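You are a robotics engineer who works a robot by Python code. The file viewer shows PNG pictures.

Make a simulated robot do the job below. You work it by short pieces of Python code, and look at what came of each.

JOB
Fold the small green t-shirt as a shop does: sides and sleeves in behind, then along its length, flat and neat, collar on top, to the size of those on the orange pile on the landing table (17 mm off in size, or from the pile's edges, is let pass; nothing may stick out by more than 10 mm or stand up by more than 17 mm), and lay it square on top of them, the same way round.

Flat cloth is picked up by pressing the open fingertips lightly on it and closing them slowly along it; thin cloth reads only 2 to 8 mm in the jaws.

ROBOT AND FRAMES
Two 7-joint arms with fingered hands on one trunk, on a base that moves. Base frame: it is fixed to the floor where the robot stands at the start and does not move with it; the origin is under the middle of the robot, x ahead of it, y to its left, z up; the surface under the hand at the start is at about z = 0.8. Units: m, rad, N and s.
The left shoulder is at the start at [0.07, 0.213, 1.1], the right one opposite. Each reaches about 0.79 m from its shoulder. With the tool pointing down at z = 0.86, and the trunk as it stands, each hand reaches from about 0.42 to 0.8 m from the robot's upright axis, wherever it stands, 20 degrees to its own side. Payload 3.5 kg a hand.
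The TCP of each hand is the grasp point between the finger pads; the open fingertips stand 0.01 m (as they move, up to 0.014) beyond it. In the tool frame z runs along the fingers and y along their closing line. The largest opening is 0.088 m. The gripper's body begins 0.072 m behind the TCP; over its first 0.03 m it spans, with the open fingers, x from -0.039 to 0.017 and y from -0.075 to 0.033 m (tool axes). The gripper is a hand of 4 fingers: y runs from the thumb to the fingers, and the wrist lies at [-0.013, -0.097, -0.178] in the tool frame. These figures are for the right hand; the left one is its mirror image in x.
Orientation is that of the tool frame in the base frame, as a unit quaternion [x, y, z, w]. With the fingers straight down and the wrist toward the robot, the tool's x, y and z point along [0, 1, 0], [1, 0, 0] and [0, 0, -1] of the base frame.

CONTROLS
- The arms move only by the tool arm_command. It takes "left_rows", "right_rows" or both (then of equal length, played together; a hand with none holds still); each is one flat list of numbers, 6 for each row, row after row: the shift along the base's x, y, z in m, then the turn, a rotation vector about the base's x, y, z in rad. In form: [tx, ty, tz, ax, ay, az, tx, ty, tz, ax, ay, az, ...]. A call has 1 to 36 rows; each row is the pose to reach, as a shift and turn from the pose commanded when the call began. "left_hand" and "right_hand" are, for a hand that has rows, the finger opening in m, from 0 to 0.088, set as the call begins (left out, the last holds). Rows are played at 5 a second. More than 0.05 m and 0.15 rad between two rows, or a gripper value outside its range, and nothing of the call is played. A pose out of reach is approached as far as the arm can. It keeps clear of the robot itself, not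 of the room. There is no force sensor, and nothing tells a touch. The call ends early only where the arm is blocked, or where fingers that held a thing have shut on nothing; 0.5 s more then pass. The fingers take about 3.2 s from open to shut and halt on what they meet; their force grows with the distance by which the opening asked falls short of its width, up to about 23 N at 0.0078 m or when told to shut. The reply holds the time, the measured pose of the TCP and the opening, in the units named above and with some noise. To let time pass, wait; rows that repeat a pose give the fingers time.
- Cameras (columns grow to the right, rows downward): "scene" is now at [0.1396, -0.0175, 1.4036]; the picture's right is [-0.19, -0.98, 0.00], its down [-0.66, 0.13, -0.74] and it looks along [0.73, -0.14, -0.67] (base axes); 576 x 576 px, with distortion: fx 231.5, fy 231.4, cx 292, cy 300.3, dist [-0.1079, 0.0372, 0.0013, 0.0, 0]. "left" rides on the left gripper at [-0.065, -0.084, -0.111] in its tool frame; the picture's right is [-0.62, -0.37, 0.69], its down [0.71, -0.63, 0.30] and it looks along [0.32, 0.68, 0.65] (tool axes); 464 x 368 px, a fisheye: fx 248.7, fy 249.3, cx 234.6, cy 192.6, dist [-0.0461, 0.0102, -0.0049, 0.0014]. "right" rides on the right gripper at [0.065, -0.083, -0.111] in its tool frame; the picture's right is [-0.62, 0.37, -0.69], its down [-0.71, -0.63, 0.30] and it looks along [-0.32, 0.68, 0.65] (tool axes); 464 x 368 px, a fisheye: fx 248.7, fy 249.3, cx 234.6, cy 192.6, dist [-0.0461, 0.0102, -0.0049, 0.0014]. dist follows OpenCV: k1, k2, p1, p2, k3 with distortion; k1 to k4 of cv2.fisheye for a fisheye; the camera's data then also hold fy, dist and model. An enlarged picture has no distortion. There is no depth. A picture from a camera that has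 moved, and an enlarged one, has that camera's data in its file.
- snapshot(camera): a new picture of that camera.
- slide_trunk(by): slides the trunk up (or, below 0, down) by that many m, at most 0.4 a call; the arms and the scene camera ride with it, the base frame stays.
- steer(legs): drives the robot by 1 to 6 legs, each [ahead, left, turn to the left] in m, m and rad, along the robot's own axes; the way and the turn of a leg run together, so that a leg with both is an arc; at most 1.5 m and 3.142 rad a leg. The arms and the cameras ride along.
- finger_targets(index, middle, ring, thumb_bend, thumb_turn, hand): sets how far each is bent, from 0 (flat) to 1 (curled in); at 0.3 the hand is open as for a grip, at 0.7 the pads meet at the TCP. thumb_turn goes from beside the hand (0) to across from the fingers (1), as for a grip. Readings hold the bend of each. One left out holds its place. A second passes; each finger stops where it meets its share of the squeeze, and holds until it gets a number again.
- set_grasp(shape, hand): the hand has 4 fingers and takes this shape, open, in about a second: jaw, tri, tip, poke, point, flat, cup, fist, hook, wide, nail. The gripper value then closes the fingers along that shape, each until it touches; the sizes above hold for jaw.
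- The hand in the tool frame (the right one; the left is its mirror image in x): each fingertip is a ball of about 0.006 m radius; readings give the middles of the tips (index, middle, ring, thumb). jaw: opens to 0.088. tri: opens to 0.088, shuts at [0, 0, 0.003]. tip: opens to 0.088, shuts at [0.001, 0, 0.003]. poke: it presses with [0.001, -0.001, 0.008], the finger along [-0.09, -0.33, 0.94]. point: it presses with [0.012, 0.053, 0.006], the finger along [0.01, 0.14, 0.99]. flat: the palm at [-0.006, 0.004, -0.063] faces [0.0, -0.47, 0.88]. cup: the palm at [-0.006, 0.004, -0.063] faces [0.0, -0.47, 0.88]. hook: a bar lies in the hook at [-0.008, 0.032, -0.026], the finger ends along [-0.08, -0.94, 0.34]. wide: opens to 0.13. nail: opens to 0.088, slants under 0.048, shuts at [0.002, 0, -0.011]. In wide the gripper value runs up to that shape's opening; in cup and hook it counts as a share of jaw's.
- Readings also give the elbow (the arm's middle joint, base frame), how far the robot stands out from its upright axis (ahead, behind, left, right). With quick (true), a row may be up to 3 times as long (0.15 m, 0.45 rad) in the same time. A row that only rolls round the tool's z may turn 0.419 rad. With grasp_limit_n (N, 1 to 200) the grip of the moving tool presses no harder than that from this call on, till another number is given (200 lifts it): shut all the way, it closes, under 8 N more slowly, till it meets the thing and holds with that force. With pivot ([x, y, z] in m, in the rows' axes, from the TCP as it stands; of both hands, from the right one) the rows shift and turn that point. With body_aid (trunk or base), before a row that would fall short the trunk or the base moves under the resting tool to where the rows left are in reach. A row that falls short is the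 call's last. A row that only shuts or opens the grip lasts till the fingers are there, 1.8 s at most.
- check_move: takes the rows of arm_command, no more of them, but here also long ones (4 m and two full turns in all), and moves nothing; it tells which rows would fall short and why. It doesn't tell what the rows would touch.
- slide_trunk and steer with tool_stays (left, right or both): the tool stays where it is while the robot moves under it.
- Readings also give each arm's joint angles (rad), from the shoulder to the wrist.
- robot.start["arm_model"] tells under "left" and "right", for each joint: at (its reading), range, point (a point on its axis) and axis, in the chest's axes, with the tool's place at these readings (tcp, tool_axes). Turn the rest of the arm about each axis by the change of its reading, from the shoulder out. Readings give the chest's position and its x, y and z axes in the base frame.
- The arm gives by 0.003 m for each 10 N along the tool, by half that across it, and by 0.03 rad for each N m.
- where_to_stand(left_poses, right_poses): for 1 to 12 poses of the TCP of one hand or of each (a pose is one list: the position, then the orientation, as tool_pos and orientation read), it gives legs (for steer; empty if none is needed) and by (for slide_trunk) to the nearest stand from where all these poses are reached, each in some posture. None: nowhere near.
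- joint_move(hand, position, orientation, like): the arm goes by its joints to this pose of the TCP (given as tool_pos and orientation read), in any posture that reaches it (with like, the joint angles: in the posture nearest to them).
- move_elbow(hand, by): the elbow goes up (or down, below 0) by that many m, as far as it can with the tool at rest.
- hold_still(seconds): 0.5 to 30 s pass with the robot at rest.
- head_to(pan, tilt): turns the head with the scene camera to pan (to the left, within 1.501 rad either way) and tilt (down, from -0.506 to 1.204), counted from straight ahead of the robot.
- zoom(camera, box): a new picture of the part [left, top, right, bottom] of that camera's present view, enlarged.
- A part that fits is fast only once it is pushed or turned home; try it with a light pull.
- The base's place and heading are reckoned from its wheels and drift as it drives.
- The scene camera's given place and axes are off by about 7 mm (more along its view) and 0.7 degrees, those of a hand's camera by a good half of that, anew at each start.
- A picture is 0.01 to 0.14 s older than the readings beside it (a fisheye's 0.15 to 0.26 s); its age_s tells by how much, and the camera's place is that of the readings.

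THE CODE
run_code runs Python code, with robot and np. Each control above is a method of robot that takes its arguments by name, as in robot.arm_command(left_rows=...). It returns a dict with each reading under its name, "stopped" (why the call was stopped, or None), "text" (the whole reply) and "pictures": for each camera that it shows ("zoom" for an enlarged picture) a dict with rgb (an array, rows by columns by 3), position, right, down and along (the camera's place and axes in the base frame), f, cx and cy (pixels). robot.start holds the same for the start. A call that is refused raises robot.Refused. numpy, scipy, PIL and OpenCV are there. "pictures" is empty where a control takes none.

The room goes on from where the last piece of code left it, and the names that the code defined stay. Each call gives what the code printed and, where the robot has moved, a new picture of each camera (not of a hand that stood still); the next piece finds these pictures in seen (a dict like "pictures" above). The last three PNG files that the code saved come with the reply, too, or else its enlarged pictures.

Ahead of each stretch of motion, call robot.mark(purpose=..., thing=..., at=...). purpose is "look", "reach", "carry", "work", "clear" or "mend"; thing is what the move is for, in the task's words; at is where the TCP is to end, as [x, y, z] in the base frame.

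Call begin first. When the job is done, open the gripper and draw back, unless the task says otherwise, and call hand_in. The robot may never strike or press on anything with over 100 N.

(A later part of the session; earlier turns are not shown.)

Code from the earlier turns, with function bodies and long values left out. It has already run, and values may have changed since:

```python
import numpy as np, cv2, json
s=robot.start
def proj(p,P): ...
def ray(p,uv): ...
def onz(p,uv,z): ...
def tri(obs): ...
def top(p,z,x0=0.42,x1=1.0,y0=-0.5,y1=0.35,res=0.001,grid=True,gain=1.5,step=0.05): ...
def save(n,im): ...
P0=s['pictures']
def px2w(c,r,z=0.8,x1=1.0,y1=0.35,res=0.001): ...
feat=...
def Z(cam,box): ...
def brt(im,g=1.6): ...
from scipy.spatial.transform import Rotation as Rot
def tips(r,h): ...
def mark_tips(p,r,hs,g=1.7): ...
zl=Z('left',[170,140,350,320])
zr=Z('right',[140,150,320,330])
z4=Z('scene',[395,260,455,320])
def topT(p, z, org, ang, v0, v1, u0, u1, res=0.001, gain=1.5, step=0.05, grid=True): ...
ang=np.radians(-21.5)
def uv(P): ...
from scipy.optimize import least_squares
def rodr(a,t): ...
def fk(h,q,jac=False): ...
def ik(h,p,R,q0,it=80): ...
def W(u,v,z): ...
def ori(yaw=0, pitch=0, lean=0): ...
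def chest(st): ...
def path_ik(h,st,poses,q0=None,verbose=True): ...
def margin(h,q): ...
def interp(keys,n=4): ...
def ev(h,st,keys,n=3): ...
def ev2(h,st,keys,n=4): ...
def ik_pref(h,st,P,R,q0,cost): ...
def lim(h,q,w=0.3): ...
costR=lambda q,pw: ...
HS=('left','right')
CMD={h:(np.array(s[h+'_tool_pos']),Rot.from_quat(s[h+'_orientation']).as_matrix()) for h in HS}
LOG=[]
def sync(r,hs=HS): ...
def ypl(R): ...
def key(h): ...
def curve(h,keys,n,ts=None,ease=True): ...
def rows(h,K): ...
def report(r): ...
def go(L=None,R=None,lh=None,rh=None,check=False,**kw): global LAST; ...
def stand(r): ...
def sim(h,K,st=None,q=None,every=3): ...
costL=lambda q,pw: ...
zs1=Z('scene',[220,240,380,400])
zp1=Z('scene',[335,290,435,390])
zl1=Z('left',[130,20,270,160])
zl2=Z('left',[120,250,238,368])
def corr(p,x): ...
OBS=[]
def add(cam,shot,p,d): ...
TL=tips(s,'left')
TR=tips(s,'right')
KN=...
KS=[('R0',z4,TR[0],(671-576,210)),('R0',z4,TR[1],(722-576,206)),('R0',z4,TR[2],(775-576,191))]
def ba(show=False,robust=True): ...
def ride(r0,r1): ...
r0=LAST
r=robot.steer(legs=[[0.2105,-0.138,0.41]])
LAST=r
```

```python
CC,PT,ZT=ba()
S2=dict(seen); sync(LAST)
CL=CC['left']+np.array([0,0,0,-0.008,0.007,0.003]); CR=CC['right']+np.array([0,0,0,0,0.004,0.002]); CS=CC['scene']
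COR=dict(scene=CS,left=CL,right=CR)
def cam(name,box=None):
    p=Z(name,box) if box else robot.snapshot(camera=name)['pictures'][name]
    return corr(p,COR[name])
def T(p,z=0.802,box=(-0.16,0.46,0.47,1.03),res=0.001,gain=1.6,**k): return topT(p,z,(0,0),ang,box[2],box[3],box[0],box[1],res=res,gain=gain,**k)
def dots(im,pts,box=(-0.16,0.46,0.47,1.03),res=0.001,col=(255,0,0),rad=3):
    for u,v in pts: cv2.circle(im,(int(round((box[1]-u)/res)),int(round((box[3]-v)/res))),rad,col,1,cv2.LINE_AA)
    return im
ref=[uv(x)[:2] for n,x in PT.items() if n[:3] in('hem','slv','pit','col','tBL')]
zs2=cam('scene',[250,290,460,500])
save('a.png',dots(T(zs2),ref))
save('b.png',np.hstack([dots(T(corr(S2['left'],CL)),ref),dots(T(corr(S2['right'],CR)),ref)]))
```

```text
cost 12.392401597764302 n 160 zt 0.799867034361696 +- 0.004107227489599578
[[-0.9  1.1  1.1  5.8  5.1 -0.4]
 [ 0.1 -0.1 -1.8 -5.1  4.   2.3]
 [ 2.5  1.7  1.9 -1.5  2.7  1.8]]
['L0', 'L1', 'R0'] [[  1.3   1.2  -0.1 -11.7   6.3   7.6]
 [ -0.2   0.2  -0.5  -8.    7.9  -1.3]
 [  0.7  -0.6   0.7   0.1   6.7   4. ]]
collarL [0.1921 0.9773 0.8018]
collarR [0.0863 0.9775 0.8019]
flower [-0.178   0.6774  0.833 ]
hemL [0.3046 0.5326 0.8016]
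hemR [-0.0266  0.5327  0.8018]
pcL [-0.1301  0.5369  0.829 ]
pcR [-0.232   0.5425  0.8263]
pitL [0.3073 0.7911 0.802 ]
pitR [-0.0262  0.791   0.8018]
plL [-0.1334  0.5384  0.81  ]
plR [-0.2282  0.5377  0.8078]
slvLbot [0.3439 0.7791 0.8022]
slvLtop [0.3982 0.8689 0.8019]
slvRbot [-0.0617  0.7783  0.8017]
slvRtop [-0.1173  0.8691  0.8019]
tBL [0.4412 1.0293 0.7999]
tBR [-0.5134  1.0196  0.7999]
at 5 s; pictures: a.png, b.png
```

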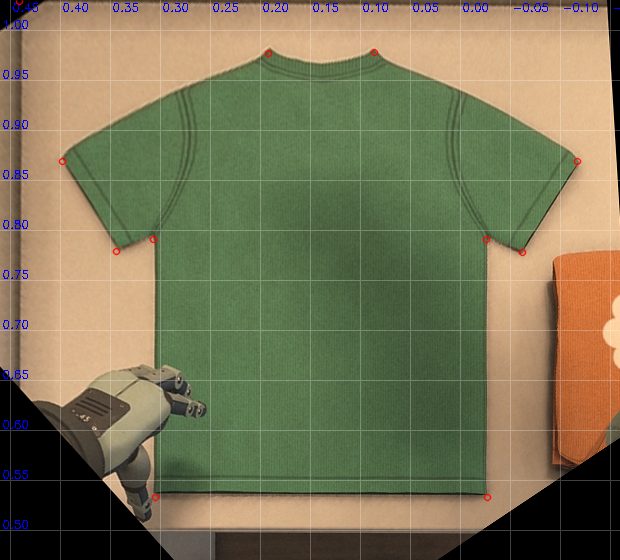

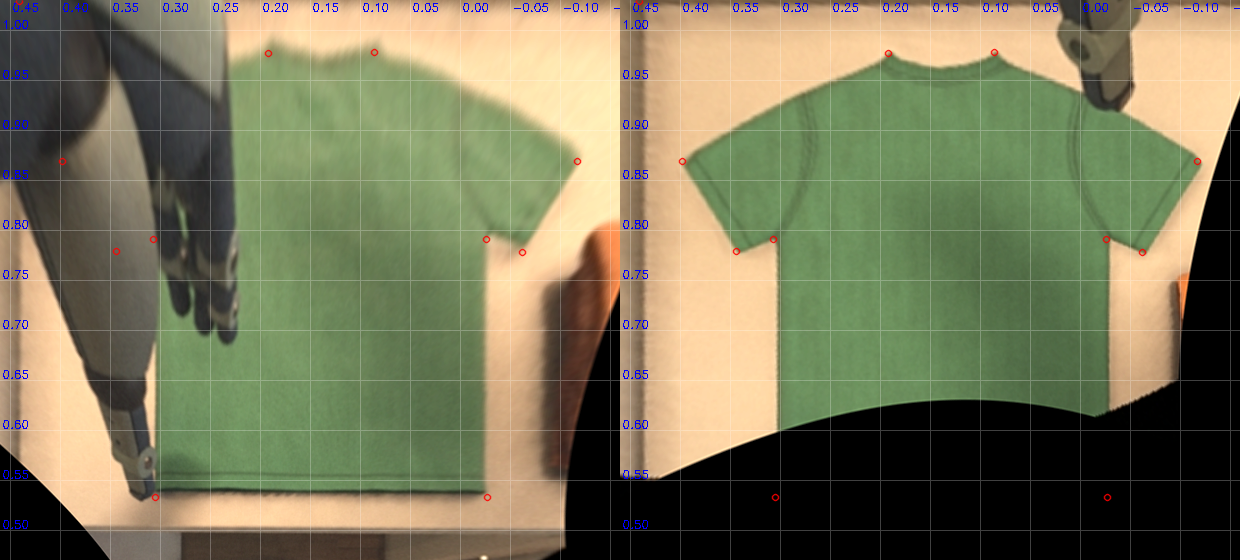

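```python
KL=curve('left',[(0.284,0.5685,0.835,-30)],16)
KR=curve('right',[(0.28,0.842,0.93,68),(0.3615,0.852,0.835,78)],16)
sim('left',KL,every=5); sim('right',KR); go(KL,KR,check=True);
```

```text
l 0 [  0.258   0.538   0.9   -25.206  -0.248  -0.021] e 0.0 q [ 2.56 -0.13  0.33  2.16 -0.42  0.03 -0.82] elb [0.29 0.31 1.33] j5 [0.33 0.42 1.14]
l 5 [  0.266   0.548   0.879 -26.704  -0.171  -0.014] e 0.0 q [ 2.47 -0.14  0.3   2.09 -0.43  0.03 -0.87] elb [0.31 0.33 1.31] j5 [0.34 0.43 1.12]
l 10 [  0.277   0.561   0.852 -28.748  -0.065  -0.005] e 0.0 q [ 2.35 -0.15  0.27  1.99 -0.45  0.02 -0.94] elb [0.32 0.35 1.29] j5 [0.36 0.44 1.09]
l 15 [  0.284   0.568   0.835 -30.      0.      0.   ] e 0.0 q [ 2.28 -0.15  0.25  1.92 -0.46  0.   -0.97] elb [0.33 0.35 1.27] j5 [0.37 0.45 1.07]
r 0 [ 0.073  0.811  1.092 46.119 -0.474 -0.055] e 0.0 q [ 2.72 -0.27 -1.08  1.97 -1.07 -0.32 -0.1 ] elb [0.03 0.51 1.36] j5 [-0.05  0.71  1.31]
r 3 [ 0.125  0.82   1.059 51.31  -0.298 -0.034] e 0.0 q [ 2.61 -0.27 -0.96  1.9  -1.05 -0.22 -0.07] elb [0.05 0.53 1.34] j5 [0.   0.73 1.28]
r 6 [ 0.199  0.831  1.003 59.012 -0.096 -0.011] e 0.0 q [ 2.43 -0.26 -0.82  1.74 -1.   -0.09 -0.04] elb [0.08 0.56 1.31] j5 [0.07 0.77 1.23]
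r 9 [ 0.274  0.841  0.936 67.32  -0.001 -0.   ] e 0.0 q [ 2.2  -0.22 -0.7   1.46 -0.93 -0.04 -0.  ] elb [0.11 0.59 1.25] j5 [0.14 0.8  1.17]
r 12 [ 0.331  0.848  0.874 74.155  0.     0.   ] e 0.0 q [ 1.97 -0.16 -0.62  1.12 -0.86 -0.07  0.03] elb [0.12 0.63 1.19] j5 [0.19 0.82 1.11]
r 15 [ 0.362  0.852  0.835 78.     0.     0.   ] e 0.0 q [ 1.79 -0.09 -0.57  0.83 -0.83 -0.15  0.06] elb [0.11 0.65 1.14] j5 [0.21 0.83 1.06]
every row is in reach
left fingertips at the last pose, as now bent (base frame): [[0.66, 0.015, 0.833], [0.671, 0.023, 0.832], [0.682, 0.031, 0.835], [0.602, 0.095, 0.834]]
right fingertips at the last pose, as now bent (base frame): [[0.947, 0.068, 0.832], [0.96, 0.061, 0.831], [0.971, 0.053, 0.834], [0.897, -0.018, 0.833]]
at 5 s; pictures: scene
```

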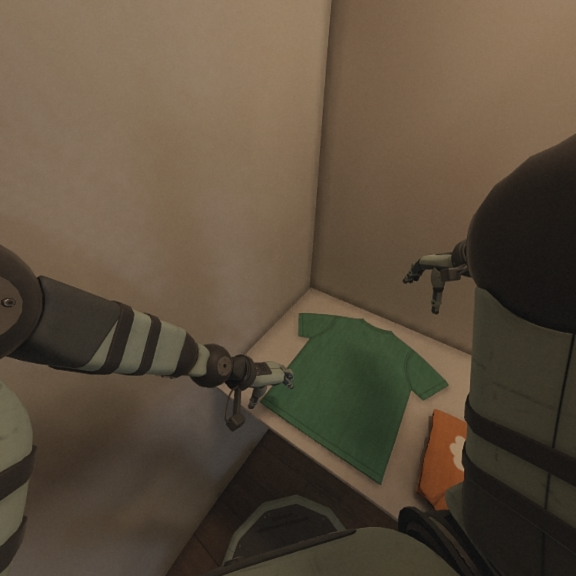

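```python
robot.mark(purpose='reach',thing='left sleeve and left hem corner of the green t-shirt',at=[float(x) for x in W(0.3615,0.852,0.835)])
r=go(KL,KR,lh=0.04,rh=0.04)
for h in HS: print(h,r[h+'_fingertips'],r[h+'_bend'],uv(tips(r,h)).round(4).tolist())
```

```text
t 9.1 stopped None base [0.2346, -0.0933, 0.415] chest z 1.1017
left uvz [0.2838 0.5682 0.8346] d(mm) [-0.2 -0.3 -0.4] ypl [-29.7  -0.3   0.1] w 0.0398 elbow [0.332 0.357 1.27 ] q [ 2.29 -0.16  0.26  1.95 -0.45  0.03 -0.96]
right uvz [0.3614 0.8522 0.8349] d(mm) [-0.1  0.2 -0.1] ypl [77.6 -0.1  0.1] w 0.0405 elbow [0.113 0.653 1.155] q [ 1.84 -0.07 -0.44  0.91 -0.74 -0.19 -0.05]
left [[-0.0049, 0.0255, 0.0041], [0.0091, 0.0252, 0.0029], [0.0232, 0.0272, -0.0002], [0.0003, -0.0253, 0.0021]] [0.51, 0.52, 0.52, 0.52, 1.0] [[0.2669, 0.5879, 0.8303], [0.2792, 0.5946, 0.8316], [0.2905, 0.6033, 0.8347], [0.2966, 0.5464, 0.8326]]
right [[0.0051, 0.0256, 0.0027], [-0.0095, 0.0263, 0.0022], [-0.0235, 0.0268, 0.0002], [0.0002, -0.027, 0.0027]] [0.52, 0.51, 0.51, 0.5, 1.0] [[0.3875, 0.8528, 0.8321], [0.385, 0.8672, 0.8326], [0.3825, 0.881, 0.8346], [0.3351, 0.8462, 0.8323]]
at 9 s; pictures: scene, right, left
```

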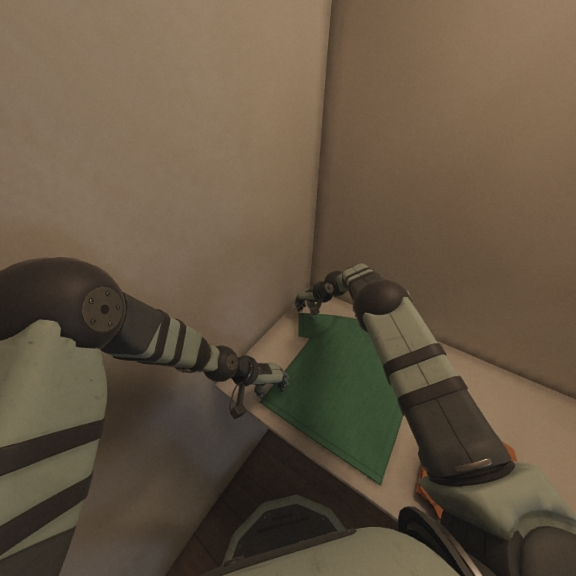

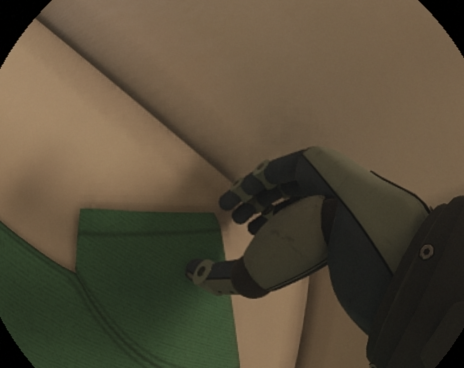

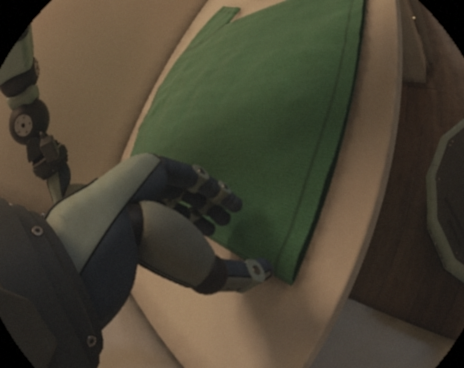

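```python
def local(h,p=None,r=None,half=0.08,res=0.0003,z=0.802,gain=2.0):
    r=r or LAST; p=p or corr(seen[h],COR[h]); c=uv(r[h+'_tool_pos']); box=(c[0]-half,c[0]+half,c[1]-half,c[1]+half)
    im=T(p,z,box,res,gain,step=0.02); return dots(im,uv(tips(r,h))[:,:2],box,res,rad=int(0.006/res))
S3=dict(seen)
save('a.png',np.hstack([local('left'),local('right')]))
```

```text
at 9 s; pictures: a.png
```

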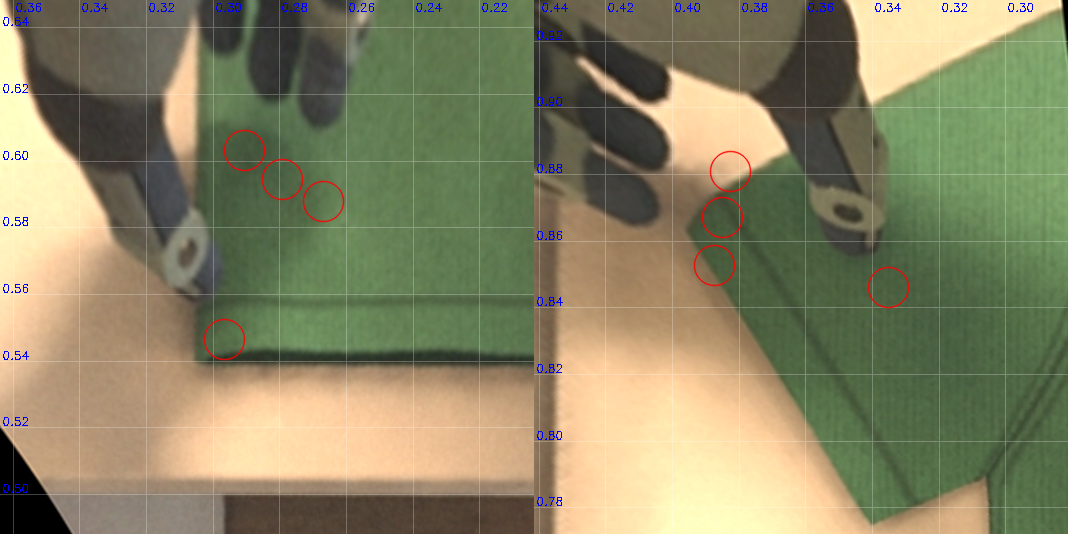

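```python
def show_tips(r):
    for h in HS: print(h,'tipz',np.array(r[h+'_fingertips'])[:,2],'y',np.array(r[h+'_fingertips'])[:,1],'bend',r[h+'_bend'],'world z',tips(r,h)[:,2].round(4))
robot.mark(purpose='reach',thing='left sleeve and left hem corner of the green t-shirt',at=[float(x) for x in W(0.356,0.852,0.811)])
r=go(curve('left',[(0.2835,0.570,0.811,-30)],5),curve('right',[(0.356,0.852,0.811,78)],5)); show_tips(r)
save('a.png',np.hstack([brt(Z('left',[170,160,330,320])['rgb'],2),brt(Z('right',[150,150,310,310])['rgb'],2)]))
```

```text
t 11.1 stopped None base [0.2346, -0.0933, 0.415] chest z 1.1017
left uvz [0.2837 0.5704 0.8123] d(mm) [0.2 0.4 1.3] ypl [-29.9   0.3   0. ] w 0.0401 elbow [0.339 0.367 1.252] q [ 2.21 -0.17  0.24  1.92 -0.45  0.06 -0.99]
right uvz [0.3557 0.8521 0.8101] d(mm) [-0.3  0.1 -0.9] ypl [78.1 -0.   0.1] w 0.0405 elbow [0.112 0.657 1.14 ] q [ 1.79 -0.06 -0.44  0.9  -0.73 -0.16 -0.08]
left tipz [ 0.0033  0.0029 -0.0002  0.0021] y [ 0.0252  0.0252  0.0272 -0.0253] bend [0.52, 0.52, 0.52, 0.52, 1.0] world z [0.8091 0.8095 0.8126 0.8101]
right tipz [0.0027 0.0022 0.0002 0.0027] y [ 0.0256  0.0263  0.0268 -0.027 ] bend [0.52, 0.51, 0.51, 0.5, 1.0] world z [0.8074 0.8079 0.8098 0.8074]
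at 11 s; pictures: scene, right, left, a.png
```

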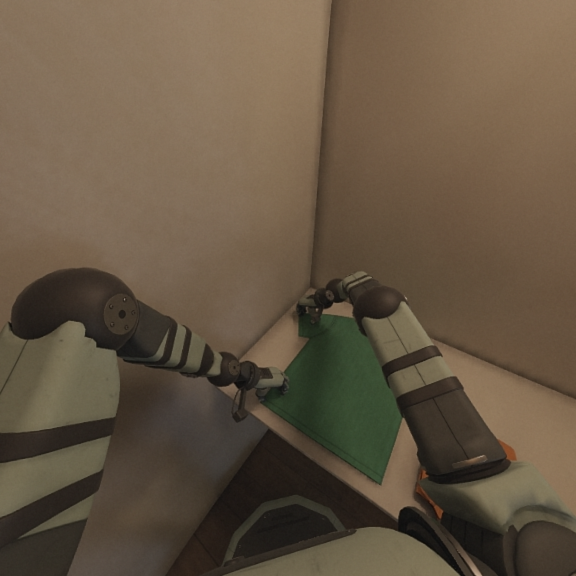

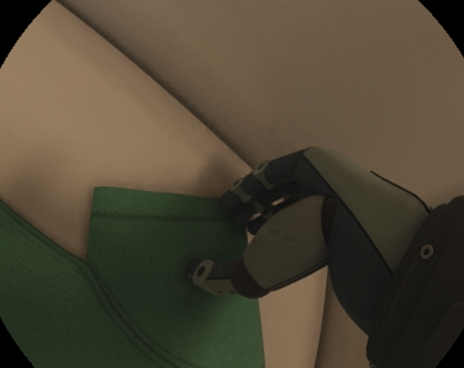

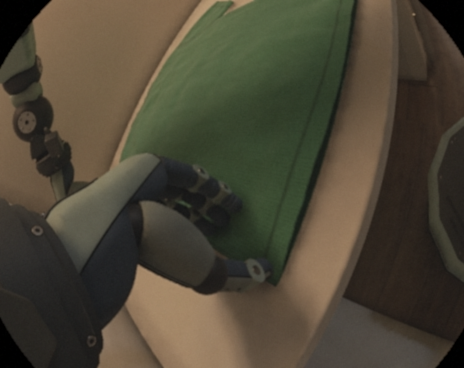

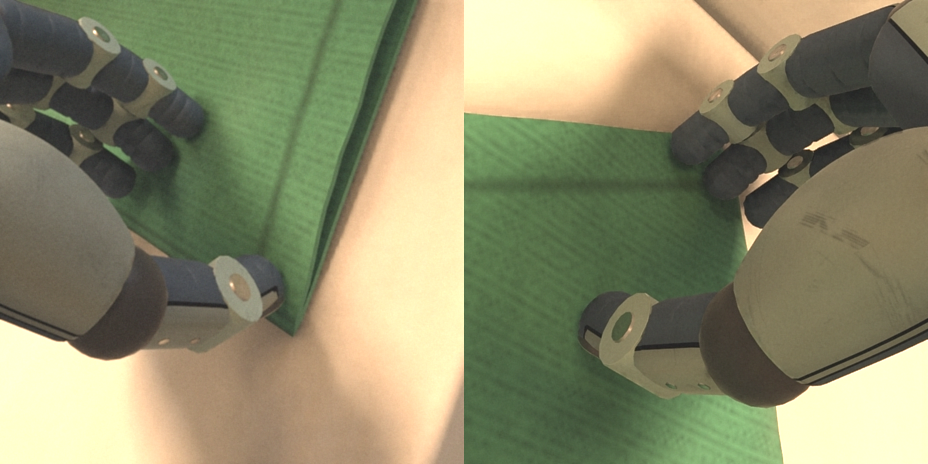

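```python
r=go(curve('left',[(0.2835,0.570,0.8095,-30)],1),curve('right',[(0.356,0.852,0.8075,78)],1)); show_tips(r)
save('a.png',np.hstack([brt(Z('left',[170,160,330,320])['rgb'],2),brt(Z('right',[150,150,310,310])['rgb'],2)]))
```

```text
t 11.9 stopped None base [0.2346, -0.0933, 0.415] chest z 1.1017
left uvz [0.2833 0.5707 0.8122] d(mm) [-0.2  0.7  2.7] ypl [-29.8   0.4   0.2] w 0.0398 elbow [0.339 0.367 1.251] q [ 2.21 -0.16  0.24  1.92 -0.45  0.06 -1.  ]
right uvz [0.3561 0.8514 0.8077] d(mm) [ 0.1 -0.6  0.2] ypl [78.1 -0.   0.1] w 0.0405 elbow [0.113 0.657 1.138] q [ 1.78 -0.06 -0.44  0.9  -0.73 -0.15 -0.08]
left tipz [ 0.0033  0.0036 -0.0002  0.0021] y [ 0.0252  0.0251  0.0272 -0.0273] bend [0.52, 0.52, 0.52, 0.51, 1.0] world z [0.8091 0.8088 0.8127 0.8099]
right tipz [0.0027 0.0022 0.0002 0.0027] y [ 0.0256  0.0263  0.0268 -0.027 ] bend [0.52, 0.51, 0.51, 0.5, 1.0] world z [0.805  0.8055 0.8074 0.805 ]
at 12 s; pictures: scene, a.png
```

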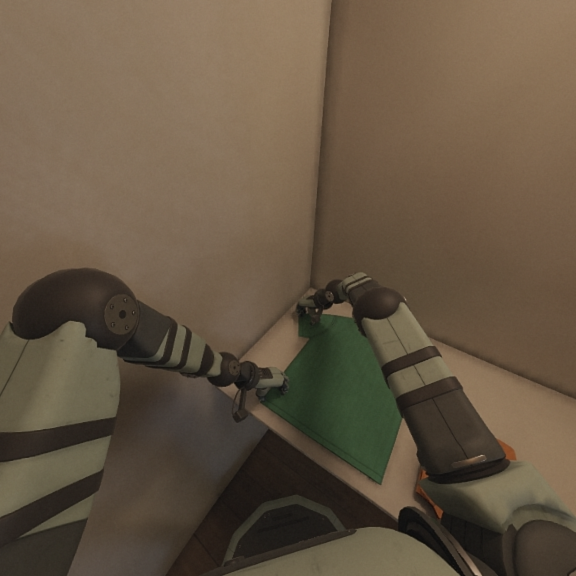

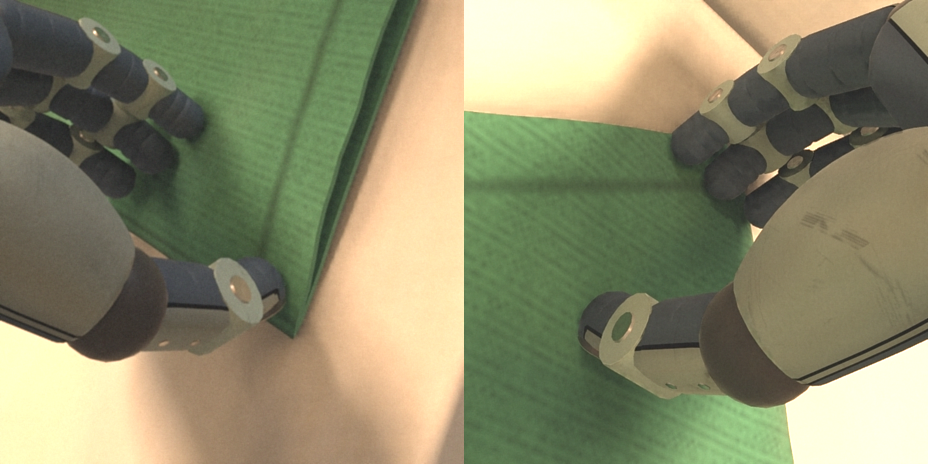

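```python
r=go(curve('left',[(0.2835,0.570,0.8105,-30)],1),curve('right',[(0.356,0.852,0.8050,78)],1)); show_tips(r)
save('a.png',np.hstack([brt(Z('left',[170,160,330,320])['rgb'],2),brt(Z('right',[150,150,310,310])['rgb'],2)]))
```

```text
t 12.6 stopped None base [0.2346, -0.0933, 0.415] chest z 1.1016
left uvz [0.2835 0.5705 0.8124] d(mm) [0.  0.5 1.9] ypl [-29.7   0.3   0.2] w 0.0388 elbow [0.339 0.367 1.251] q [ 2.21 -0.16  0.24  1.92 -0.45  0.06 -1.  ]
right uvz [0.3561 0.8513 0.8067] d(mm) [ 0.1 -0.7  1.7] ypl [78.1  0.1  0.1] w 0.0405 elbow [0.113 0.657 1.137] q [ 1.78 -0.06 -0.44  0.9  -0.73 -0.15 -0.08]
left tipz [ 0.0033  0.0033 -0.0002  0.0035] y [ 0.0252  0.0257  0.0272 -0.0265] bend [0.52, 0.52, 0.52, 0.54, 1.0] world z [0.8092 0.8093 0.8129 0.8087]
right tipz [0.0027 0.0022 0.0002 0.0027] y [ 0.0256  0.0263  0.0268 -0.027 ] bend [0.52, 0.52, 0.51, 0.5, 1.0] world z [0.804  0.8045 0.8065 0.804 ]
at 13 s; pictures: scene, a.png
```

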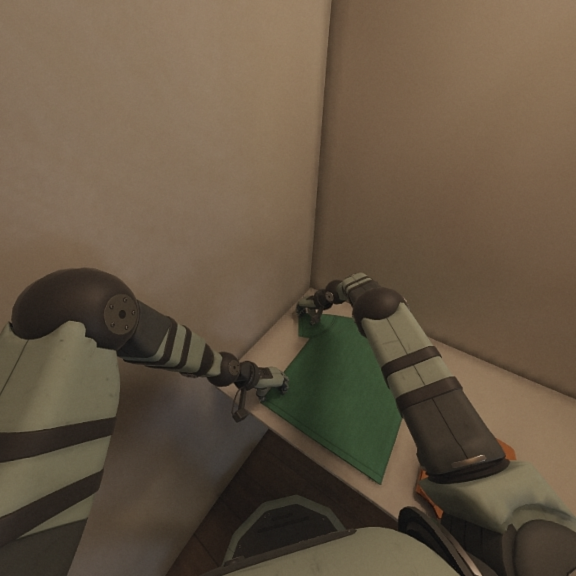

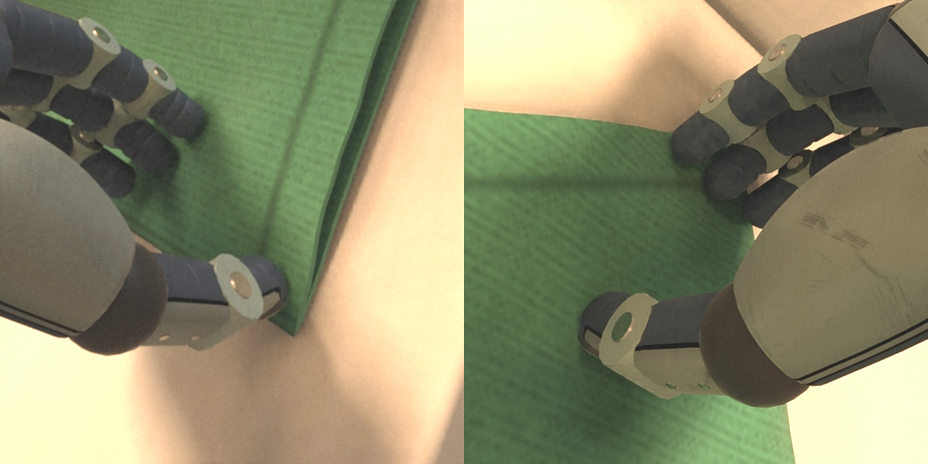

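```python
def shift(h,d,n,hold=0,dz=0):
    k=key(h); y=np.radians(k[3]); e=np.array([np.sin(y)*d,np.cos(y)*d,dz,0,0,0])
    return np.array([k+e*min(1,(i+1)/n) for i in range(n+hold)])
def hz(gain=2.0,n='a.png',bl=[130,120,350,340],br=[120,110,340,330]):
    save(n,np.hstack([brt(Z('left',bl)['rgb'],gain),brt(Z('right',br)['rgb'],gain)]))
robot.mark(purpose='work',thing='pinch the left sleeve and left hem corner of the green t-shirt',at=[float(x) for x in W(0.34,0.8485,0.805)])
r=go(shift('left',0.016,6,3),shift('right',-0.016,6,3),lh=0.0,rh=0.0); show_tips(r); hz()
```

```text
t 14.9 stopped None base [0.2346, -0.0934, 0.415] chest z 1.1016
left uvz [0.2752 0.5847 0.8129] d(mm) [-0.3  0.9  2.4] ypl [-29.7   0.2   0.2] w 0.0 elbow [0.331 0.374 1.249] q [ 2.21 -0.2   0.27  1.87 -0.43  0.05 -0.95]
right uvz [0.3402 0.8478 0.8072] d(mm) [-0.2 -0.9  2.2] ypl [78.1 -0.   0.1] w 0.0 elbow [0.114 0.654 1.15 ] q [ 1.83 -0.07 -0.46  1.01 -0.75 -0.09 -0.12]
left tipz [0.0036 0.0039 0.0015 0.0037] y [ 0.0045  0.0042 -0.0014 -0.0078] bend [0.68, 0.7, 0.72, 0.7, 1.0] world z [0.8093 0.809  0.8115 0.8092]
right tipz [0.0034 0.0033 0.0004 0.0026] y [ 0.0016  0.0001 -0.0017 -0.0096] bend [0.7, 0.71, 0.72, 0.7, 1.0] world z [0.8038 0.8039 0.8068 0.8046]
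at 15 s; pictures: scene, right, left, a.png
```

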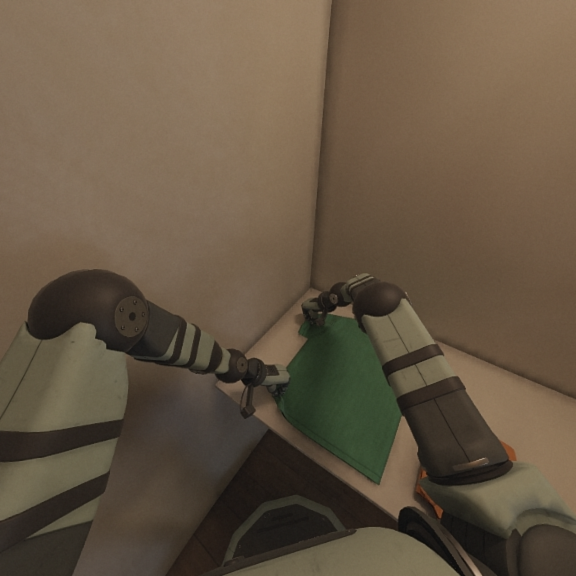

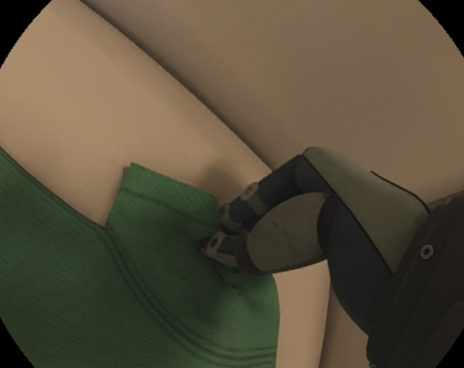

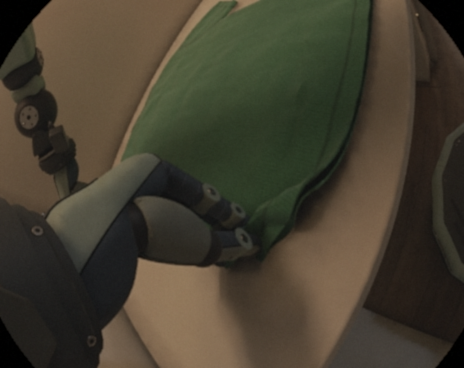

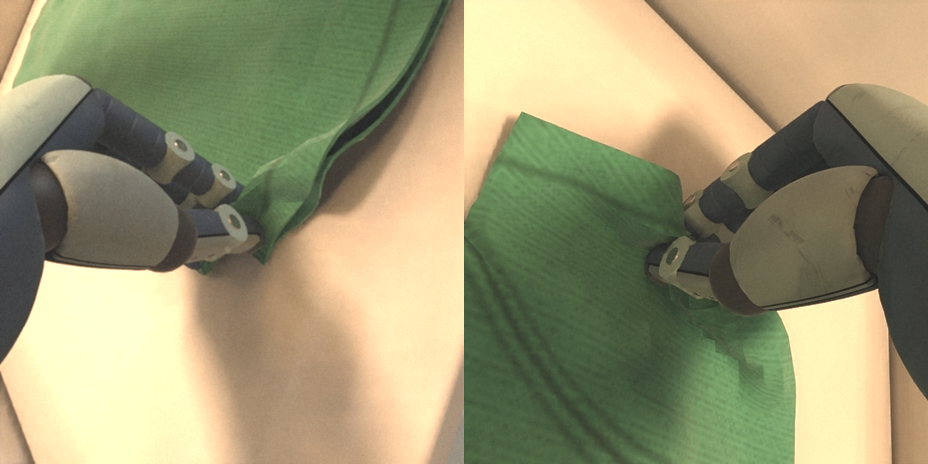

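```python
def arc(k0,k1,b,n,p=1.5,ease=True):
    k0=np.array(k0,float); k1=np.array(list(k1)+[0]*(6-len(k1)),float); t=np.arange(1,n+1)/n
    if ease: t=0.5*t+0.5*(0.5-0.5*np.cos(np.pi*t))
    th=np.pi*t; kk=(np.abs(np.cos(th))**p+np.abs(np.sin(th))**p)**(-1/p)
    f=0.5-0.5*np.cos(th)*kk
    K=k0+np.outer(t,k1-k0); K[:,:3]=k0[:3]+np.outer(f,(k1-k0)[:3]); K[:,2]+=b*np.sin(th)*kk
    return K
AL=arc(key('left'),(0.190,0.585,0.826,-105,-20),0.040,24)
AR=arc(key('right'),(0.133,0.849,0.822,88,15),0.092,24)
sim('left',AL,every=4); sim('right',AR,every=4); go(AL,AR,check=True);
```

```text
l 0 [  0.275   0.584   0.813 -31.723  -0.459   0.   ] e 0.0 q [ 2.2  -0.2   0.27  1.84 -0.44 -0.   -0.97] elb [0.33 0.37 1.25] j5 [0.36 0.47 1.05]
l 4 [  0.267   0.584   0.829 -41.687  -3.117   0.   ] e 0.0 q [ 2.24 -0.23  0.27  1.78 -0.48 -0.17 -1.04] elb [0.32 0.37 1.26] j5 [0.36 0.49 1.07]
l 8 [  0.251   0.584   0.847 -55.637  -6.837   0.   ] e 0.0 q [ 2.28 -0.29  0.29  1.71 -0.52 -0.37 -1.13] elb [0.3  0.38 1.26] j5 [0.34 0.51 1.09]
l 12 [  0.226   0.585   0.858 -71.51  -11.069   0.   ] e 0.0 q [ 2.32 -0.37  0.34  1.64 -0.52 -0.54 -1.25] elb [0.27 0.39 1.27] j5 [0.31 0.53 1.1 ]
l 16 [  0.205   0.585   0.848 -86.727 -15.127   0.   ] e 0.0 q [ 2.27 -0.37  0.51  1.59 -0.27 -0.67 -1.54] elb [0.27 0.39 1.26] j5 [0.27 0.55 1.1 ]
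l 20 [  0.193   0.585   0.835 -98.885 -18.369   0.   ] e 0.0 q [ 2.21 -0.37  0.66  1.56  0.02 -0.72 -1.83] elb [0.27 0.4  1.24] j5 [0.24 0.56 1.09]
l 23 [   0.19     0.585    0.826 -105.     -20.       0.   ] e 0.0 q [ 2.16 -0.37  0.73  1.54  0.18 -0.72 -2.01] elb [0.28 0.4  1.23] j5 [0.22 0.56 1.08]
r 0 [ 0.339  0.849  0.812 78.23   0.345  0.   ] e 0.0 q [ 1.83 -0.06 -0.46  1.   -0.75 -0.1  -0.12] elb [0.11 0.65 1.15] j5 [0.19 0.83 1.04]
r 4 [ 0.32   0.849  0.846 79.558  2.337  0.   ] e 0.0 q [ 1.94 -0.06 -0.5   1.14 -0.83 -0.05 -0.19] elb [0.1  0.65 1.18] j5 [0.17 0.83 1.07]
r 8 [ 0.282  0.849  0.883 81.418  5.127  0.   ] e 0.0 q [ 2.06 -0.03 -0.57  1.33 -0.96 -0.   -0.32] elb [0.09 0.65 1.22] j5 [0.12 0.84 1.11]
r 12 [ 0.22   0.849  0.903 83.535  8.302  0.   ] e 0.0 q [ 2.15  0.06 -0.66  1.51 -1.12  0.03 -0.54] elb [0.06 0.66 1.24] j5 [0.05 0.84 1.12]
r 16 [ 0.17   0.849  0.876 85.564 11.345  0.   ] e 0.0 q [ 2.1   0.19 -0.71  1.57 -1.24  0.06 -0.77] elb [0.03 0.69 1.23] j5 [-0.01  0.85  1.08]
r 20 [ 0.141  0.849  0.843 87.185 13.777  0.   ] e 0.0 q [ 2.01  0.3  -0.7   1.55 -1.31  0.08 -0.91] elb [0.01 0.71 1.2 ] j5 [-0.05  0.86  1.04]
r 23 [ 0.133  0.849  0.822 88.    15.     0.   ] e 0.0 q [ 1.94  0.35 -0.67  1.51 -1.33  0.1  -0.96] elb [-0.    0.72  1.18] j5 [-0.06  0.86  1.02]
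every row is in reach
left fingertips at the last pose, as now bent (base frame): [[0.607, -0.037, 0.82], [0.617, -0.043, 0.821], [0.633, -0.05, 0.826], [0.618, -0.031, 0.824]]
right fingertips at the last pose, as now bent (base frame): [[0.835, -0.183, 0.819], [0.847, -0.19, 0.817], [0.858, -0.198, 0.821], [0.835, -0.195, 0.816]]
at 16 s; pictures: scene
```

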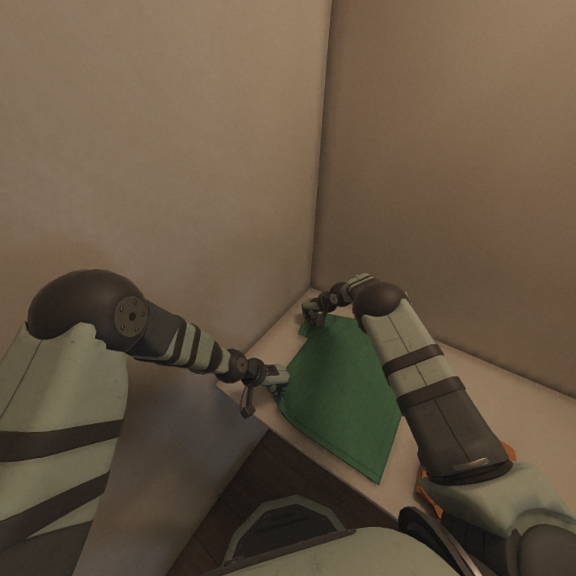

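```python
robot.mark(purpose='work',thing='fold the left side and sleeve of the green t-shirt in',at=[float(x) for x in W(0.133,0.849,0.822)])
r=go(AL[:11],AR[:11]); show_tips(r)
save('a.png',brt(Z('scene',[240,290,400,450])['rgb'],2))
```

```text
t 18.4 stopped None base [0.2346, -0.0933, 0.415] chest z 1.1025
left uvz [0.2398 0.5849 0.855 ] d(mm) [ 0.1  0.6 -0.2] ypl [-63.7  -9.1  -0.1] w 0.0 elbow [0.311 0.373 1.266] q [ 2.28 -0.23  0.44  1.7  -0.32 -0.48 -1.28]
right uvz [0.2532 0.8483 0.8998] d(mm) [-0.3 -0.5 -0.3] ypl [82.5  6.6  0.4] w 0.0 elbow [0.077 0.65  1.236] q [ 2.12 -0.01 -0.63  1.44 -1.07  0.03 -0.42]
left tipz [ 0.0044  0.0044 -0.0001  0.0041] y [ 0.0047  0.0055 -0.0014 -0.0072] bend [0.68, 0.7, 0.72, 0.7, 1.0] world z [0.8499 0.8498 0.8553 0.8521]
right tipz [0.0036 0.0033 0.0004 0.0032] y [ 0.0021  0.0001 -0.0017 -0.0094] bend [0.7, 0.71, 0.72, 0.69, 1.0] world z [0.8965 0.8965 0.899  0.8955]
at 19 s; pictures: scene, right, left, a.png
```

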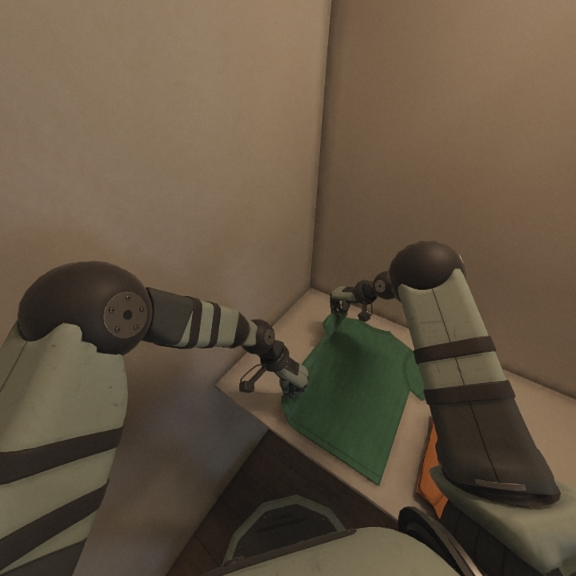

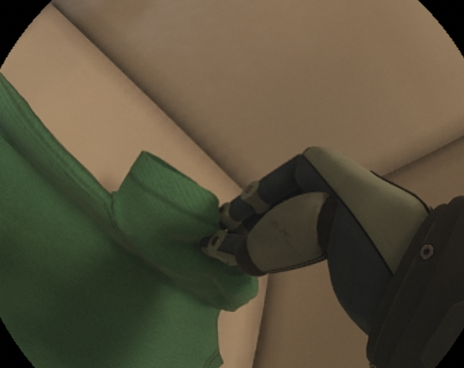

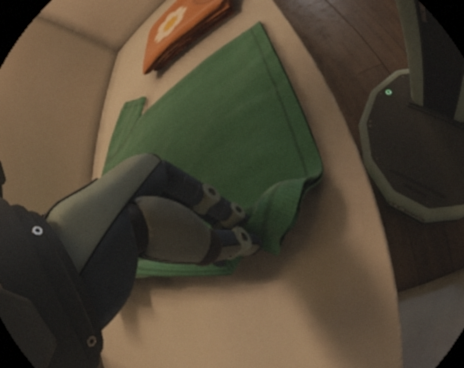

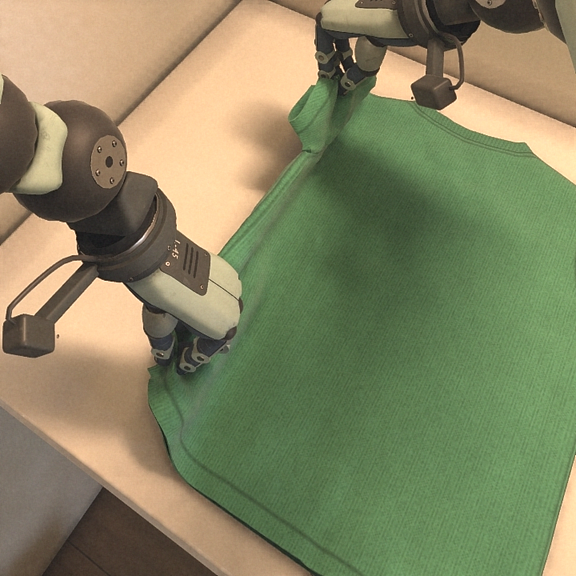

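```python
r=go(AL[11:],AR[11:]); show_tips(r)
zc=cam('scene',[240,290,420,470]); save('a.png',brt(zc['rgb'],2)); save('b.png',dots(T(zc,0.805),ref))
```

```text
t 20.0 stopped stopped in row 1 (left hand): the arm was blocked; the commanded pose is now the measured one base [0.2346, -0.0934, 0.415] chest z 1.101
left uvz [0.24   0.5852 0.8563] d(mm) [50.   0.2 30.3] ypl [-63.6  -9.1  -0.1] w 0.0 elbow [0.383 0.349 1.229] q [ 2.08  0.04  0.86  1.71  0.29 -0.48 -1.58]
right uvz [0.2532 0.8489 0.8994] d(mm) [120.2  -0.1  77.4] ypl [82.6  6.9  0.1] w 0.0 elbow [0.076 0.649 1.235] q [ 2.12 -0.01 -0.63  1.44 -1.07  0.03 -0.43]
time_s: 20.0
left_tool_pos: [0.6324, 0.0088, 0.8563]
left_orientation: [0.996, 0.043, -0.004, -0.079]
left_grip_width: 0.0
left_shape: jaw
left_bend: [0.68, 0.7, 0.72, 0.7, 1.0]
left_fingertips: [[-0.006, 0.0047, 0.0044], [0.0063, 0.0055, 0.0044], [0.0225, -0.0014, -0.0001], [-0.0014, -0.0072, 0.0041]]
left_joint angles: [2.084, 0.037, 0.859, 1.709, 0.29, -0.485, -1.58]
left_elbow: [0.4649, 0.229, 1.229]
right_tool_pos: [0.8826, -0.0755, 0.8994]
right_orientation: [0.249, 0.967, 0.059, 0.014]
right_grip_width: 0.0
right_shape: jaw
right_bend: [0.7, 0.71, 0.72, 0.69, 1.0]
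right_fingertips: [[0.0049, 0.0021, 0.0036], [-0.009, 0.0001, 0.0033], [-0.0229, -0.0017, 0.0004], [0.0007, -0.0094, 0.0032]]
right_joint angles: [2.124, -0.009, -0.634, 1.443, -1.066, 0.031, -0.429]
right_elbow: [0.6321, -0.1668, 1.235]
left joints allow a turn about the tool's z of: [1.047, -1.571]
right joints allow a turn about the tool's z of: [0.873, -0.698]
trunk travel left (down, up): [-0.663, 0.177]
robot x, y, heading: [0.2346, -0.0934, 0.415]
stands out: [0.64, 0.26, 0.28, 0.41]
chest position: [0.238, -0.0907, 1.101]
chest axes: [[0.9171, 0.3986, -0.0018], [-0.3986, 0.9171, 0.0005], [0.0018, 0.0003, 1.0]]
head pan, tilt: [-0.192, 0.738]
stopped in row 1 (left hand): the arm was blocked; the commanded pose is now the measured one
left tipz [ 0.0044  0.0044 -0.0001  0.0041] y [ 0.0047  0.0055 -0.0014 -0.0072] bend [0.68, 0.7, 0.72, 0.7, 1.0] world z [0.8512 0.8511 0.8566 0.8534]
right tipz [0.0036 0.0033 0.0004 0.0032] y [ 0.0021  0.0001 -0.0017 -0.0094] bend [0.7, 0.71, 0.72, 0.69, 1.0] world z [0.8961 0.8961 0.8987 0.8951]
at 20 s; pictures: scene, a.png, b.png
```

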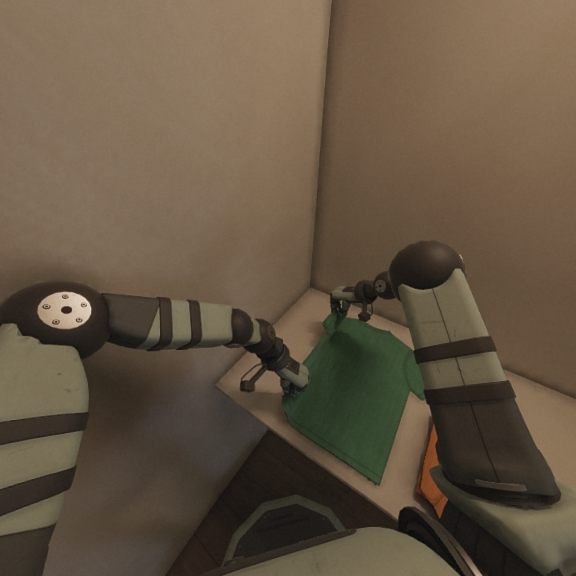

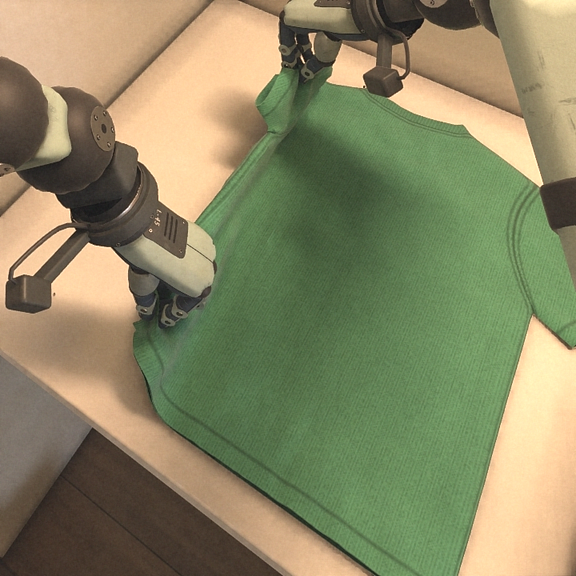

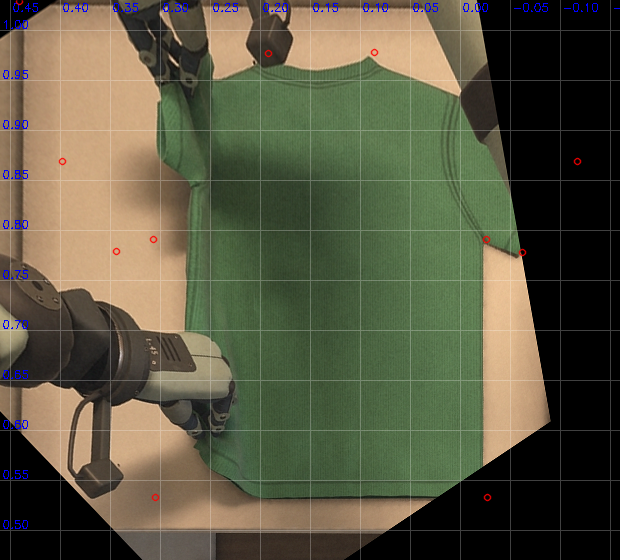

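```python
sync(LAST); st=stand(LAST); print(st)
def nullscan(h,st,k,q0,q3s):
    for t in q3s:
        q,e,pw=ik_pref(h,st,W(*k[:3]),ori(*k[3:]),q0,lambda q,pw: np.r_[5*(q[2]-t)])
        print(h[0],round(e,4),q.round(2),'elb',pw[3].round(3),'j5',pw[4].round(2))
nullscan('left',st,key('left'),LAST['left_joint angles'],[0.4,0.55,0.7,0.86])
for du in (-0.08,-0.11):
    st2=(st[0]+du,st[1],st[2],st[3]); print(st2)
    nullscan('left',st2,key('left'),LAST['left_joint angles'],[0.3,0.55,0.8])
    nullscan('left',st2,(0.19,0.585,0.826,-90,-10),LAST['left_joint angles'],[0.3,0.55,0.8,1.1])
    nullscan('right',st2,key('right'),LAST['right_joint angles'],[-0.63])
```

```text
(np.float64(-0.000919813060000948), np.float64(0.25250717602463235), np.float64(45.27774849792917), 1.101)
l 0.0 [ 2.28 -0.26  0.4   1.68 -0.39 -0.49 -1.25] elb [0.301 0.373 1.265] j5 [0.33 0.52 1.1 ]
l 0.0 [ 2.23 -0.15  0.55  1.69 -0.16 -0.52 -1.36] elb [0.33  0.363 1.258] j5 [0.32 0.52 1.1 ]
l 0.0 [ 2.16 -0.05  0.7   1.69  0.06 -0.52 -1.48] elb [0.356 0.354 1.246] j5 [0.32 0.52 1.1 ]
l 0.0 [ 2.07  0.03  0.86  1.68  0.29 -0.51 -1.59] elb [0.38  0.347 1.226] j5 [0.32 0.52 1.1 ]
(np.float64(-0.08091981306000096), np.float64(0.25250717602463235), np.float64(45.27774849792917), 1.101)
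l 0.0 [ 2.19 -0.13  0.3   1.53 -0.41 -0.65 -1.36] elb [0.264 0.361 1.248] j5 [0.32 0.51 1.09]
l 0.0 [ 2.13  0.02  0.55  1.55 -0.03 -0.68 -1.58] elb [0.298 0.341 1.237] j5 [0.31 0.51 1.1 ]
l 0.0 [ 2.03  0.14  0.8   1.54  0.34 -0.66 -1.78] elb [0.326 0.327 1.214] j5 [0.3  0.52 1.1 ]
l 0.0 [ 2.12 -0.3   0.3   1.44 -0.47 -0.78 -1.63] elb [0.231 0.394 1.222] j5 [0.28 0.55 1.07]
l 0.0 [ 2.07 -0.16  0.55  1.47 -0.05 -0.81 -1.88] elb [0.264 0.379 1.217] j5 [0.26 0.55 1.07]
l 0.0 [ 1.97 -0.05  0.8   1.45  0.37 -0.79 -2.13] elb [0.291 0.37  1.196] j5 [0.25 0.55 1.08]
l 0.0 [ 1.81  0.03  1.1   1.38  0.83 -0.7  -2.41] elb [0.312 0.366 1.158] j5 [0.25 0.57 1.08]
r 0.0 [ 1.99 -0.09 -0.63  1.1  -1.    0.01 -0.12] elb [0.023 0.642 1.198] j5 [0.09 0.84 1.12]
(np.float64(-0.11091981306000095), np.float64(0.25250717602463235), np.float64(45.27774849792917), 1.101)
l 0.0 [ 2.15 -0.07  0.3   1.46 -0.37 -0.72 -1.42] elb [0.252 0.354 1.239] j5 [0.31 0.51 1.09]
l 0.0 [ 2.1   0.06  0.55  1.48  0.02 -0.74 -1.65] elb [0.281 0.335 1.228] j5 [0.3  0.51 1.1 ]
l 0.0 [ 2.01  0.17  0.8   1.46  0.39 -0.72 -1.87] elb [0.304 0.322 1.206] j5 [0.3  0.52 1.1 ]
l 0.0 [ 2.08 -0.23  0.3   1.39 -0.42 -0.84 -1.71] elb [0.221 0.388 1.216] j5 [0.27 0.54 1.06]
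l 0.0 [ 2.04 -0.1   0.55  1.41  0.01 -0.87 -1.97] elb [0.249 0.373 1.209] j5 [0.26 0.55 1.07]
l 0.0 [ 1.94 -0.01  0.8   1.39  0.44 -0.84 -2.23] elb [0.272 0.364 1.189] j5 [0.25 0.56 1.08]
l 0.0 [ 1.79  0.05  1.1   1.3   0.9  -0.74 -2.52] elb [0.288 0.362 1.153] j5 [0.24 0.57 1.08]
r 0.0 [ 1.92 -0.1  -0.63  0.94 -0.98 -0.03  0.  ] elb [-0.001  0.644  1.181] j5 [0.08 0.84 1.11]
at 20 s; pictures: none, as the robot has not moved
```

```python
robot.mark(purpose='mend',thing='left elbow clear of the wall while holding the green t-shirt',at=[float(x) for x in CMD['left'][0]])
r=robot.move_elbow(hand='left',by=0.025); LAST=r; report(r)
def drive(du,dv,dh=0,stay=None):
    global LAST
    st=stand(LAST); hd=np.radians(st[2]); th=np.radians(dh); a=hd+th/2; sc=np.sinc(th/2/np.pi)
    leg=[float((du*np.sin(a)+dv*np.cos(a))/sc),float((du*np.cos(a)-dv*np.sin(a))/sc),float(th)]
    r0=LAST; keep=dict(CMD)
    r=robot.steer(legs=[leg],**({'tool_stays':stay} if stay else {})); ride(r0,r)
    for h in HS:
        if stay in (h,'both'): CMD[h]=keep[h]
    LAST=r; LOG.append(r); report(r); print(np.round(stand(r),3)); return r
if r['stopped'] is None and uv(r['left_elbow'])[0]<0.36:
    r=drive(-0.11,0,0,'both')
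    zc=cam('scene',[200,290,400,490]); save('a.png',brt(zc['rgb'],2)); save('b.png',dots(T(zc,0.803),ref))
```

```text
t 20.9 stopped None base [0.2346, -0.0933, 0.415] chest z 1.1003
left uvz [0.2389 0.5855 0.8557] d(mm) [-1.1  0.3 -0.6] ypl [-63.6  -9.2  -0.1] w 0.0 elbow [0.358 0.355 1.247] q [ 2.17 -0.05  0.7   1.72  0.06 -0.5  -1.47]
right uvz [0.2529 0.8489 0.8994] d(mm) [-0.3  0.   0. ] ypl [82.5  6.8  0.1] w 0.0 elbow [0.076 0.649 1.235] q [ 2.13 -0.01 -0.64  1.44 -1.07  0.03 -0.43]
t 23.8 stopped None base [0.1969, -0.1915, 0.413] chest z 1.1006
left uvz [0.2397 0.5859 0.8559] d(mm) [-0.2  0.7 -0.4] ypl [-63.6  -9.1  -0.1] w 0.0 elbow [0.282 0.336 1.232] q [ 2.12  0.07  0.54  1.51  0.   -0.72 -1.64]
right uvz [0.2535 0.8487 0.8996] d(mm) [ 0.3 -0.1  0.2] ypl [82.5  7.1  0.2] w 0.0 elbow [-0.009  0.649  1.194] q [ 1.98 -0.06 -0.47  1.02 -0.88 -0.11 -0.13]
[-0.106  0.253 45.163  1.101]
at 24 s; pictures: scene, a.png, b.png
```

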